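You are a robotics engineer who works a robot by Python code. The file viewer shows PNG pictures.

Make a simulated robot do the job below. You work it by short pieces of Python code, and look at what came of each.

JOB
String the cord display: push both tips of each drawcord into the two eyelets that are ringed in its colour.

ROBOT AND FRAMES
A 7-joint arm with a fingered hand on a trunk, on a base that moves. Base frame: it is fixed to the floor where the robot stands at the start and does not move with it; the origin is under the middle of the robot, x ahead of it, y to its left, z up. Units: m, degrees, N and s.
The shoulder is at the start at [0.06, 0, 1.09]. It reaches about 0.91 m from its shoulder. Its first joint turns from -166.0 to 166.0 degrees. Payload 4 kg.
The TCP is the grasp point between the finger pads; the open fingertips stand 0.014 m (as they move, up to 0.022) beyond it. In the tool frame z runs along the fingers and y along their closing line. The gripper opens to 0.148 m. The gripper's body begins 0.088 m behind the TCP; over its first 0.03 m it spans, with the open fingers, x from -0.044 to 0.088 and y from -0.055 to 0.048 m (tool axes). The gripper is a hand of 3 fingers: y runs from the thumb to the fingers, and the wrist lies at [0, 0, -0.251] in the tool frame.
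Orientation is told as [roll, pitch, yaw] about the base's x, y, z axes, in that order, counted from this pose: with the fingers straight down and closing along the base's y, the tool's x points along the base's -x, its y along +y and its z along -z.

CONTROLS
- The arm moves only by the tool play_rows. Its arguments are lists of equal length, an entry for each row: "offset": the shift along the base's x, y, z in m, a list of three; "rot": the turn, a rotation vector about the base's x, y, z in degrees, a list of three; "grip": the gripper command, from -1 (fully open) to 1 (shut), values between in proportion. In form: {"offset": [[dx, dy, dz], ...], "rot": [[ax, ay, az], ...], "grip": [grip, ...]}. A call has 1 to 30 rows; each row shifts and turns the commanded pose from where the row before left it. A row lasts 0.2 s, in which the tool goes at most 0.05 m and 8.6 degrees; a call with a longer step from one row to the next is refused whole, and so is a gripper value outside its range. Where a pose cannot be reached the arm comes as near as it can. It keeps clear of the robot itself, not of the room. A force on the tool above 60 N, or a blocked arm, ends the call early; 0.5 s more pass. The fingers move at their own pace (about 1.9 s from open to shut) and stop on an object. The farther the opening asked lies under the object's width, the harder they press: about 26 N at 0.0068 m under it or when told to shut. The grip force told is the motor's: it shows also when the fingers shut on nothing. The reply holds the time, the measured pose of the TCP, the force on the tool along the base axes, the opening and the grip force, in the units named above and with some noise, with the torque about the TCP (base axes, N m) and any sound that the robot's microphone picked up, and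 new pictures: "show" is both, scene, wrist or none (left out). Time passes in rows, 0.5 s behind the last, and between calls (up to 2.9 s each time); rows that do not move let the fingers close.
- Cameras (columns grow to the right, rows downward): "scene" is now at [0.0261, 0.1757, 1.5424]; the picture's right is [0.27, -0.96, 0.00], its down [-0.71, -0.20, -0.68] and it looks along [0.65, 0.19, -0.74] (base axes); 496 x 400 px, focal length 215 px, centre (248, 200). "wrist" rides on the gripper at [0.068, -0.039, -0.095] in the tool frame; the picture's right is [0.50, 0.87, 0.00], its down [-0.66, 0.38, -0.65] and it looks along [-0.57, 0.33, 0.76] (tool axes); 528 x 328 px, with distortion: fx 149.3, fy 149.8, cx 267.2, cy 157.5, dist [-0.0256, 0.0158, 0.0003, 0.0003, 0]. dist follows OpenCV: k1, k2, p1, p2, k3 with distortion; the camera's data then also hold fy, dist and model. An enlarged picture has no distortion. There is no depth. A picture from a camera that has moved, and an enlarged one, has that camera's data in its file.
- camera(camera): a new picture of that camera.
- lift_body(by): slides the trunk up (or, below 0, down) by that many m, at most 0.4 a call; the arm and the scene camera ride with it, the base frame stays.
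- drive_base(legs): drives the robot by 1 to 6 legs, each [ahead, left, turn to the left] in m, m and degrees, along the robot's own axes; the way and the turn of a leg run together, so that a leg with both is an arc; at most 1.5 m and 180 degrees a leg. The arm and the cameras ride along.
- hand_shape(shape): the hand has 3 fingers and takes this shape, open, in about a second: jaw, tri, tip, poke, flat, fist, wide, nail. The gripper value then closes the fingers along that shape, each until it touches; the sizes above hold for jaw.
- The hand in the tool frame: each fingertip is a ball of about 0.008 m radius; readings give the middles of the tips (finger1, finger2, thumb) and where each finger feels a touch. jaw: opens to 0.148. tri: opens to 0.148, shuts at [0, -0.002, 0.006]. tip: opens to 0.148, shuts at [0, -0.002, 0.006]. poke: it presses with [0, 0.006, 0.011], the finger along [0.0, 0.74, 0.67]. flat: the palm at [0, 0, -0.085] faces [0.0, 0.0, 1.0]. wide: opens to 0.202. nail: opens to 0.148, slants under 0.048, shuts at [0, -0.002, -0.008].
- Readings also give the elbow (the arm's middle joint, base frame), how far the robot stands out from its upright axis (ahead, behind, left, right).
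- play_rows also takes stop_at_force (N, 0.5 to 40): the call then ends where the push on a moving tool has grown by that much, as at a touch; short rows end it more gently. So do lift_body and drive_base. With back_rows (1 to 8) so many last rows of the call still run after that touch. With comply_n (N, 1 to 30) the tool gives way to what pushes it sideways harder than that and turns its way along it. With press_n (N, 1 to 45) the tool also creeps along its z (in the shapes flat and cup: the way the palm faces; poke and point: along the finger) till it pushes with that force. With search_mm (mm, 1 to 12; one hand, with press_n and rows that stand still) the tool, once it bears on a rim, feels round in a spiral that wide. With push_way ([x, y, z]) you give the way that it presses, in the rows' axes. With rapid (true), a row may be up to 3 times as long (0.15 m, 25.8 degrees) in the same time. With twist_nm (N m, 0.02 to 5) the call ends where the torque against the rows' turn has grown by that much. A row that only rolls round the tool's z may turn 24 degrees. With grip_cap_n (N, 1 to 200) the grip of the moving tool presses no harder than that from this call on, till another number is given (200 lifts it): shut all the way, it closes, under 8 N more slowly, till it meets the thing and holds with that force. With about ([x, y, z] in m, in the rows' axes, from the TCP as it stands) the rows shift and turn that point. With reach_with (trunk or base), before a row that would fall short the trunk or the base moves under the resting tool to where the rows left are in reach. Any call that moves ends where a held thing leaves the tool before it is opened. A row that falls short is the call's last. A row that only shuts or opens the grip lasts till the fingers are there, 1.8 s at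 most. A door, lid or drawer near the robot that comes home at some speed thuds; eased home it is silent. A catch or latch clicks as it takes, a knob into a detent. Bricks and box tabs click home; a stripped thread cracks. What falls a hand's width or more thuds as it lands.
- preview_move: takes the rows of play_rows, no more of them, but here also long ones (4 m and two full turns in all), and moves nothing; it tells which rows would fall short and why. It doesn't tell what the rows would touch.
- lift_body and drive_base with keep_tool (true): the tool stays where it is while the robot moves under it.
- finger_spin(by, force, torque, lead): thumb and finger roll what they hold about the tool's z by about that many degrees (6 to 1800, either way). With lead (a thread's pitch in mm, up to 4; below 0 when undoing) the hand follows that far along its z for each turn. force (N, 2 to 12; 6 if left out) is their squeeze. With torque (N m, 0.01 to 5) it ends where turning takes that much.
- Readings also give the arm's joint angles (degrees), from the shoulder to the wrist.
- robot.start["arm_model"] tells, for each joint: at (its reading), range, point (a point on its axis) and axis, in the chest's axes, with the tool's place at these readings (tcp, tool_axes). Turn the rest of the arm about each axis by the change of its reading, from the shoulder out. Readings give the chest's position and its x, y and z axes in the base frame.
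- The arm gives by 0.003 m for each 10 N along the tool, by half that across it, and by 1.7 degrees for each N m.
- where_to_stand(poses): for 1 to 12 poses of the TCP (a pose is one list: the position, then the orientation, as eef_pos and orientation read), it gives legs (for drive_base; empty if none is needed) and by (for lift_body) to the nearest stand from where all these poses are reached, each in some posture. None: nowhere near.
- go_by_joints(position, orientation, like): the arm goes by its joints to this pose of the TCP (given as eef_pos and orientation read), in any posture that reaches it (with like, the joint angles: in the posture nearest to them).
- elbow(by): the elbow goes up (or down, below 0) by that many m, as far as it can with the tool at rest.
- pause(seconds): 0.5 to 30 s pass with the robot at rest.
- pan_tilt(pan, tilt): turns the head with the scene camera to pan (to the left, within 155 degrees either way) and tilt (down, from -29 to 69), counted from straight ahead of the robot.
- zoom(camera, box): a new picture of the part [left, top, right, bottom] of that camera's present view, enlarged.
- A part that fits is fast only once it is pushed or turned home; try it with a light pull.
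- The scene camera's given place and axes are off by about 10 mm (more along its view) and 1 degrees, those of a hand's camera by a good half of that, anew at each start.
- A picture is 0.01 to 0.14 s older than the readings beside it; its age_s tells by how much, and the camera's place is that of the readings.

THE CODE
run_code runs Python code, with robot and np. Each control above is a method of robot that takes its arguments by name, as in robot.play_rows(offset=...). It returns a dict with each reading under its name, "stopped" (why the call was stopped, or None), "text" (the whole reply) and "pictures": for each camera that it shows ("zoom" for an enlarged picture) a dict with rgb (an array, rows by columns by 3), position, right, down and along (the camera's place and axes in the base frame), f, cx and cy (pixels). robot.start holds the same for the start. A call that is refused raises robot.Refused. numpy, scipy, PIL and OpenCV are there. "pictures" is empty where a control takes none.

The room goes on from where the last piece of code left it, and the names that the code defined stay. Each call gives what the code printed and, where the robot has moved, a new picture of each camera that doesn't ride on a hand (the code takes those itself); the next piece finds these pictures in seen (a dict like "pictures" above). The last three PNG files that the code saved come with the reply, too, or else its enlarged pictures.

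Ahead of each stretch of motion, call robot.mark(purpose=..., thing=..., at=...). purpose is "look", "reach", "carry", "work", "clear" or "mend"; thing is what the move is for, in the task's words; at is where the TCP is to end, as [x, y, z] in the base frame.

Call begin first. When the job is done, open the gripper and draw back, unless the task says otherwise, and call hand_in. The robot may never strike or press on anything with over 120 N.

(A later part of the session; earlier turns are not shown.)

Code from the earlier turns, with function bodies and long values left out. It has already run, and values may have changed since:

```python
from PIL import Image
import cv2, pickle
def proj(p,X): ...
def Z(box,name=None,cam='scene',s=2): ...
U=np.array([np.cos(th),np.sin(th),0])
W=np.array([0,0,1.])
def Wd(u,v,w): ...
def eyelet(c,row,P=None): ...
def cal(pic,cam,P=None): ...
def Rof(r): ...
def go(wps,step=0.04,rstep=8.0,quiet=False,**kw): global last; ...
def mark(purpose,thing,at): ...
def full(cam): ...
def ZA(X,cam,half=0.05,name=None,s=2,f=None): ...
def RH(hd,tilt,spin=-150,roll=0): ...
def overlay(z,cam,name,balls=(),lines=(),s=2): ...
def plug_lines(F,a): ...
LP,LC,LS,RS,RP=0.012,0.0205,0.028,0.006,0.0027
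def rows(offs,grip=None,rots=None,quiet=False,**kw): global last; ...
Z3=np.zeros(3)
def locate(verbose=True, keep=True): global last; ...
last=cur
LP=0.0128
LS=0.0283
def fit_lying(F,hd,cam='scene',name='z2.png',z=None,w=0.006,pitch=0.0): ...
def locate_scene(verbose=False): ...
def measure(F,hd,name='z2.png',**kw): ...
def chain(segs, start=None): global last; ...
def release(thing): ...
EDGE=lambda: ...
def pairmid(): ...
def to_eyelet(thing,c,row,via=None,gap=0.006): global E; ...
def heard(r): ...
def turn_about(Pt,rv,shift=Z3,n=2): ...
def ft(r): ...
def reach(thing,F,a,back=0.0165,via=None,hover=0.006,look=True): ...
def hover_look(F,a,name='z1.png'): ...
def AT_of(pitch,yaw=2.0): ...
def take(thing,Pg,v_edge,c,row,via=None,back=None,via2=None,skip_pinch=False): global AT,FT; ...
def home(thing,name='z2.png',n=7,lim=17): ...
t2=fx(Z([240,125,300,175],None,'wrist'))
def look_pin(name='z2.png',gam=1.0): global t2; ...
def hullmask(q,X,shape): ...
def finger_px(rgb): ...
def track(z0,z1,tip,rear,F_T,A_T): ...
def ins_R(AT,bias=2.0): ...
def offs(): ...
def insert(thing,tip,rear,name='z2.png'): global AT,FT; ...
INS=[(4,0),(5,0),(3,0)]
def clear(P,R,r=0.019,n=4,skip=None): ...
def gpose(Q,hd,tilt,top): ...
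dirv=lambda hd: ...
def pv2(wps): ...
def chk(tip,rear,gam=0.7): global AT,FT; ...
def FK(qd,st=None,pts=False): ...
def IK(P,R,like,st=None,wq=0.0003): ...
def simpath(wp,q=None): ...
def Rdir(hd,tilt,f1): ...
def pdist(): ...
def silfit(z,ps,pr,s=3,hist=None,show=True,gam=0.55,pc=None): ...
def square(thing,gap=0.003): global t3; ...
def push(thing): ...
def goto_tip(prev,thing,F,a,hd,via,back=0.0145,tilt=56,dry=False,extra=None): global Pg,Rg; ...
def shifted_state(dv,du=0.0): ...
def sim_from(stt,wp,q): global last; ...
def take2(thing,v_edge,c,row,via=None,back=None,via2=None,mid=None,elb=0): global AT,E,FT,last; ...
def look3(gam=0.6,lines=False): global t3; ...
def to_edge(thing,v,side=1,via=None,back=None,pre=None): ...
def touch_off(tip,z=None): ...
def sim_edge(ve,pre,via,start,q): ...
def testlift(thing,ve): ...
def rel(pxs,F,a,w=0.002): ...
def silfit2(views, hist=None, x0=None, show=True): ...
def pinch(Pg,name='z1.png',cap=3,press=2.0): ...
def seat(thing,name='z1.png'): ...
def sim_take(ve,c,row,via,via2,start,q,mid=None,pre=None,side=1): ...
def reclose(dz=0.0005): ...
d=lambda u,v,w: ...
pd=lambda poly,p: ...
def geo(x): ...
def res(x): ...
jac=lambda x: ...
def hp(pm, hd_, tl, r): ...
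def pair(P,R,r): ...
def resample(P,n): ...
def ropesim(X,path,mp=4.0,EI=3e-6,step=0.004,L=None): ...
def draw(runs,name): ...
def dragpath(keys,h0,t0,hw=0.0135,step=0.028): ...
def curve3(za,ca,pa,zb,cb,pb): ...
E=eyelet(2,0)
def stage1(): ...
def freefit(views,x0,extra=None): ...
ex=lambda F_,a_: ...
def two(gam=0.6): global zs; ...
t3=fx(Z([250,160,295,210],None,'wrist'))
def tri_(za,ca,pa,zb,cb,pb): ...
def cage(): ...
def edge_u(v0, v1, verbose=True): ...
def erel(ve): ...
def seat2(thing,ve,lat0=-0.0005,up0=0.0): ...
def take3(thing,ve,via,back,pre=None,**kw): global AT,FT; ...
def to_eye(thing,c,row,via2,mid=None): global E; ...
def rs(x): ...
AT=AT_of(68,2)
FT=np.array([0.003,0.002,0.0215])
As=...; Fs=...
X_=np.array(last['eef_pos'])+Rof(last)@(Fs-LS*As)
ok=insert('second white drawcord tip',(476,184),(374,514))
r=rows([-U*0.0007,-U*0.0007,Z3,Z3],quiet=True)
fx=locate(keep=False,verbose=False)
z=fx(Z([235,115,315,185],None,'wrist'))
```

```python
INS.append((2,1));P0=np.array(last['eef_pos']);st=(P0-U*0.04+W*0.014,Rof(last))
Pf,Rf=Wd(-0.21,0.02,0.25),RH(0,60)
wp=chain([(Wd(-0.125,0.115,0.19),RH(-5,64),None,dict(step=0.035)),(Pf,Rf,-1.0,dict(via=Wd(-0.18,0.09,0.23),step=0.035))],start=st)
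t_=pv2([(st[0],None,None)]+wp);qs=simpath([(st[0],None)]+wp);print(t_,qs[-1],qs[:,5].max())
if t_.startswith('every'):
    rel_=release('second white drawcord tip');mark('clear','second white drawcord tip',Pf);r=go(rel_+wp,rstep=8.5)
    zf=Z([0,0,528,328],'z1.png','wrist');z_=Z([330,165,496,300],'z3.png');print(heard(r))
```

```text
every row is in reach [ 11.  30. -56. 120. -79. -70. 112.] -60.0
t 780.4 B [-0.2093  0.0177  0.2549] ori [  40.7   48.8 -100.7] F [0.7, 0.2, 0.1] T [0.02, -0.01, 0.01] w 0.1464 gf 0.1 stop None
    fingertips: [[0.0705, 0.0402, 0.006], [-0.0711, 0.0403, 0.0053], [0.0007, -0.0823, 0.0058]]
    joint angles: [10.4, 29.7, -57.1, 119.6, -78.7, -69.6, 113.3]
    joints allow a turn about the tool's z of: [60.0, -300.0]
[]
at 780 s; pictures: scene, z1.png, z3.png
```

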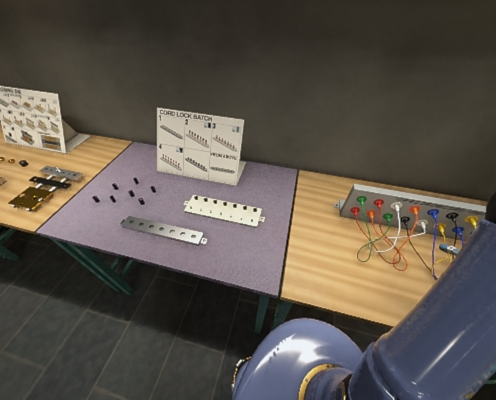

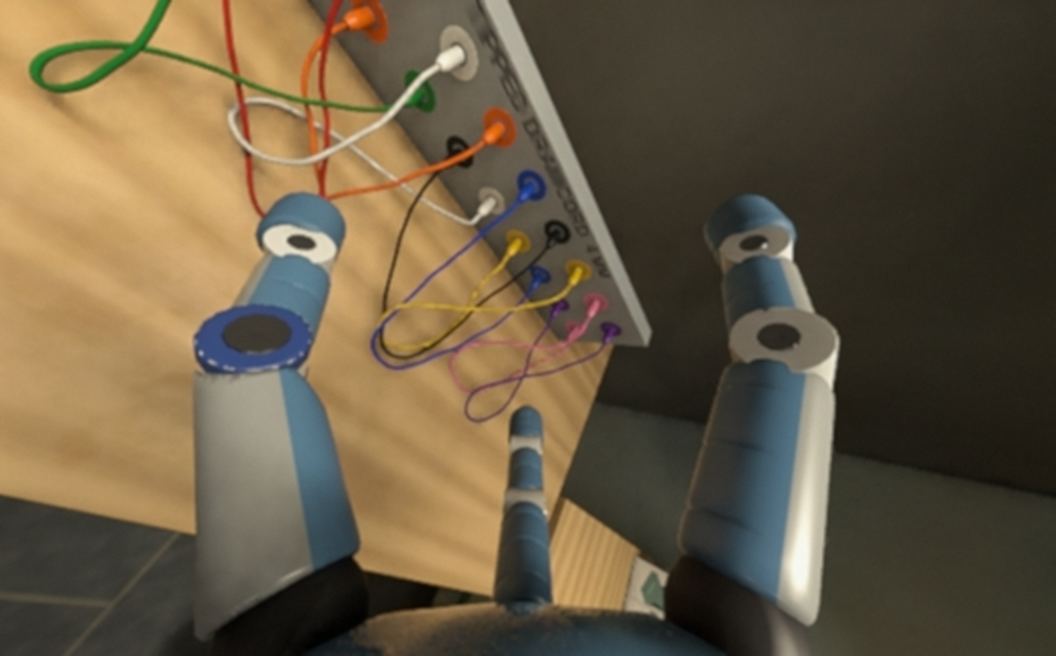

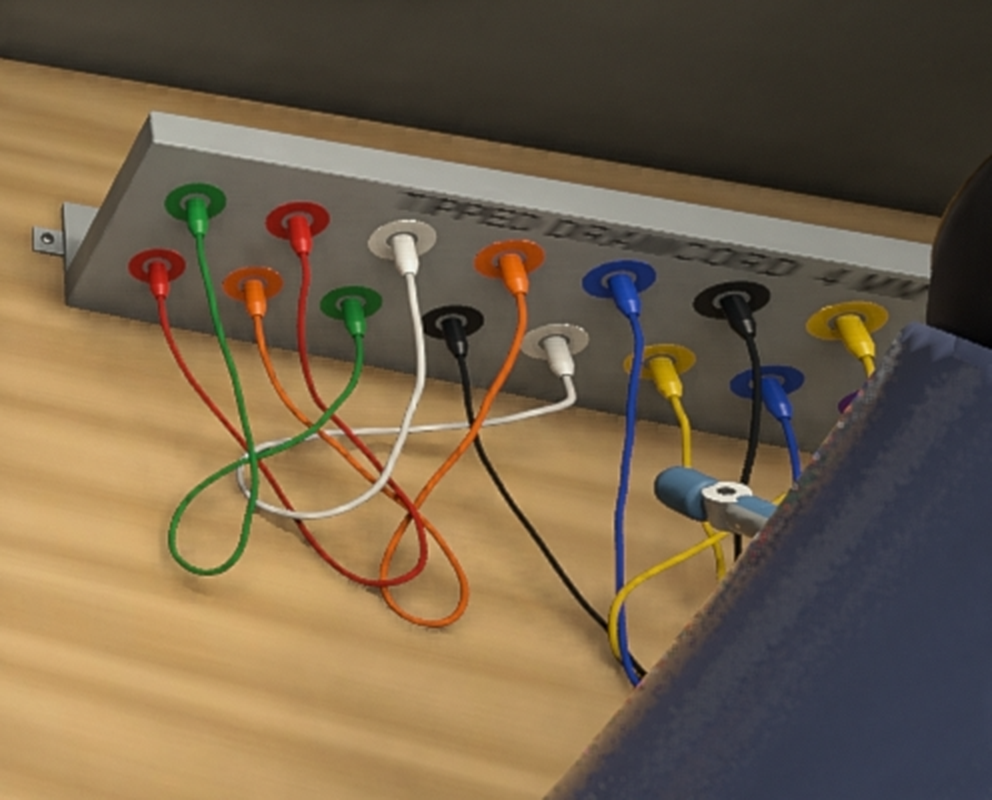

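```python
tiles=[];fS,fW=full('scene'),full('wrist')
for row in (1,0):
    line=[]
    for c in range(9):
        cam='scene' if c<=5 else 'wrist';X_=eyelet(c,row)-U*0.012
        z=ZA(X_,cam,0.03,None,f=fS if cam=='scene' else fW);z['rgb']=(255*(z['rgb']/255.)**0.7).astype(np.uint8)
        im=overlay(z,cam,None,lines=plug_lines(eyelet(c,row),U)[2:3],s=1);h_,w_=im.shape[:2];im=im[:,(w_-h_)//2:(w_+h_)//2];line.append(cv2.resize(im,(300,300)))
    tiles.append(line)
Image.fromarray(np.vstack([np.hstack(l[:5]) for l in tiles])).save('z1.png');Image.fromarray(np.vstack([np.hstack(l[5:]) for l in tiles])).save('z2.png')
z=Z([235,95,335,195],'z3.png','wrist');print(len(set(INS)))
```

```text
18
at 780 s; pictures: z1.png, z2.png, z3.png
```

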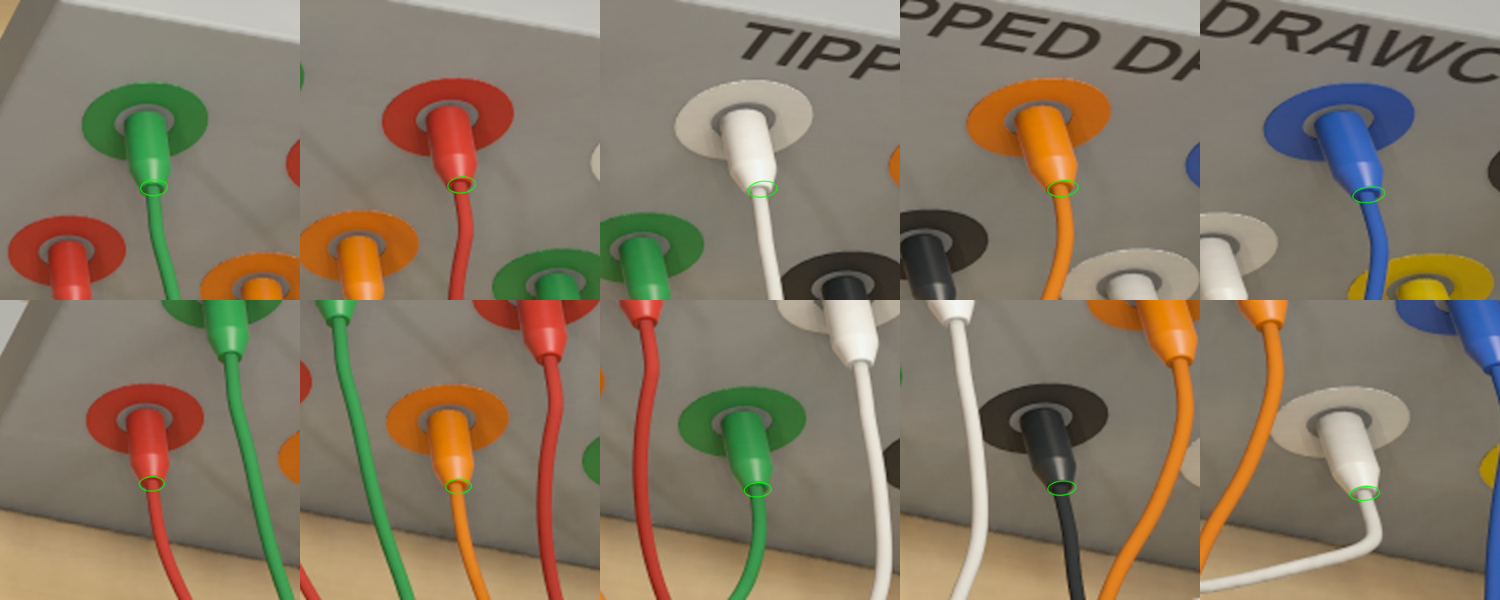

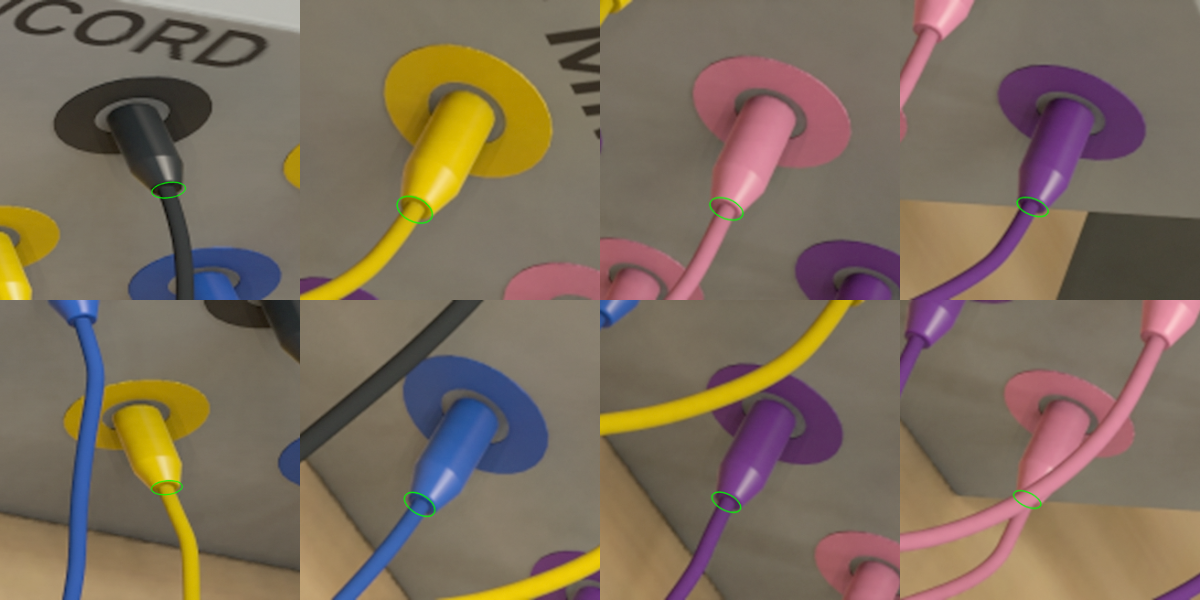

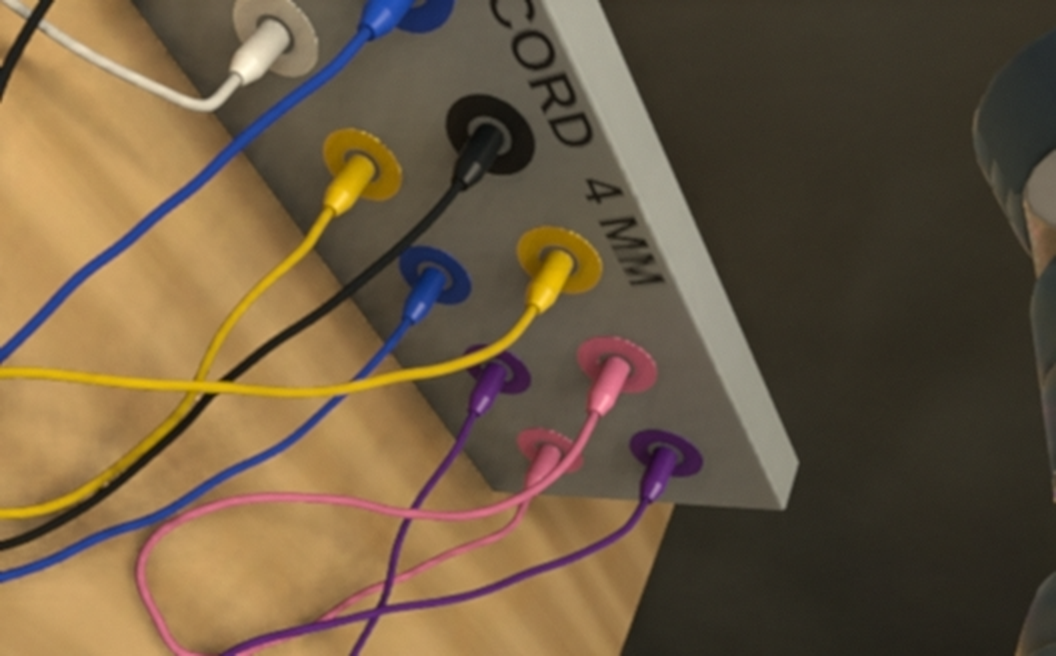

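Request:
hand_in()

```text
Handed in.
```

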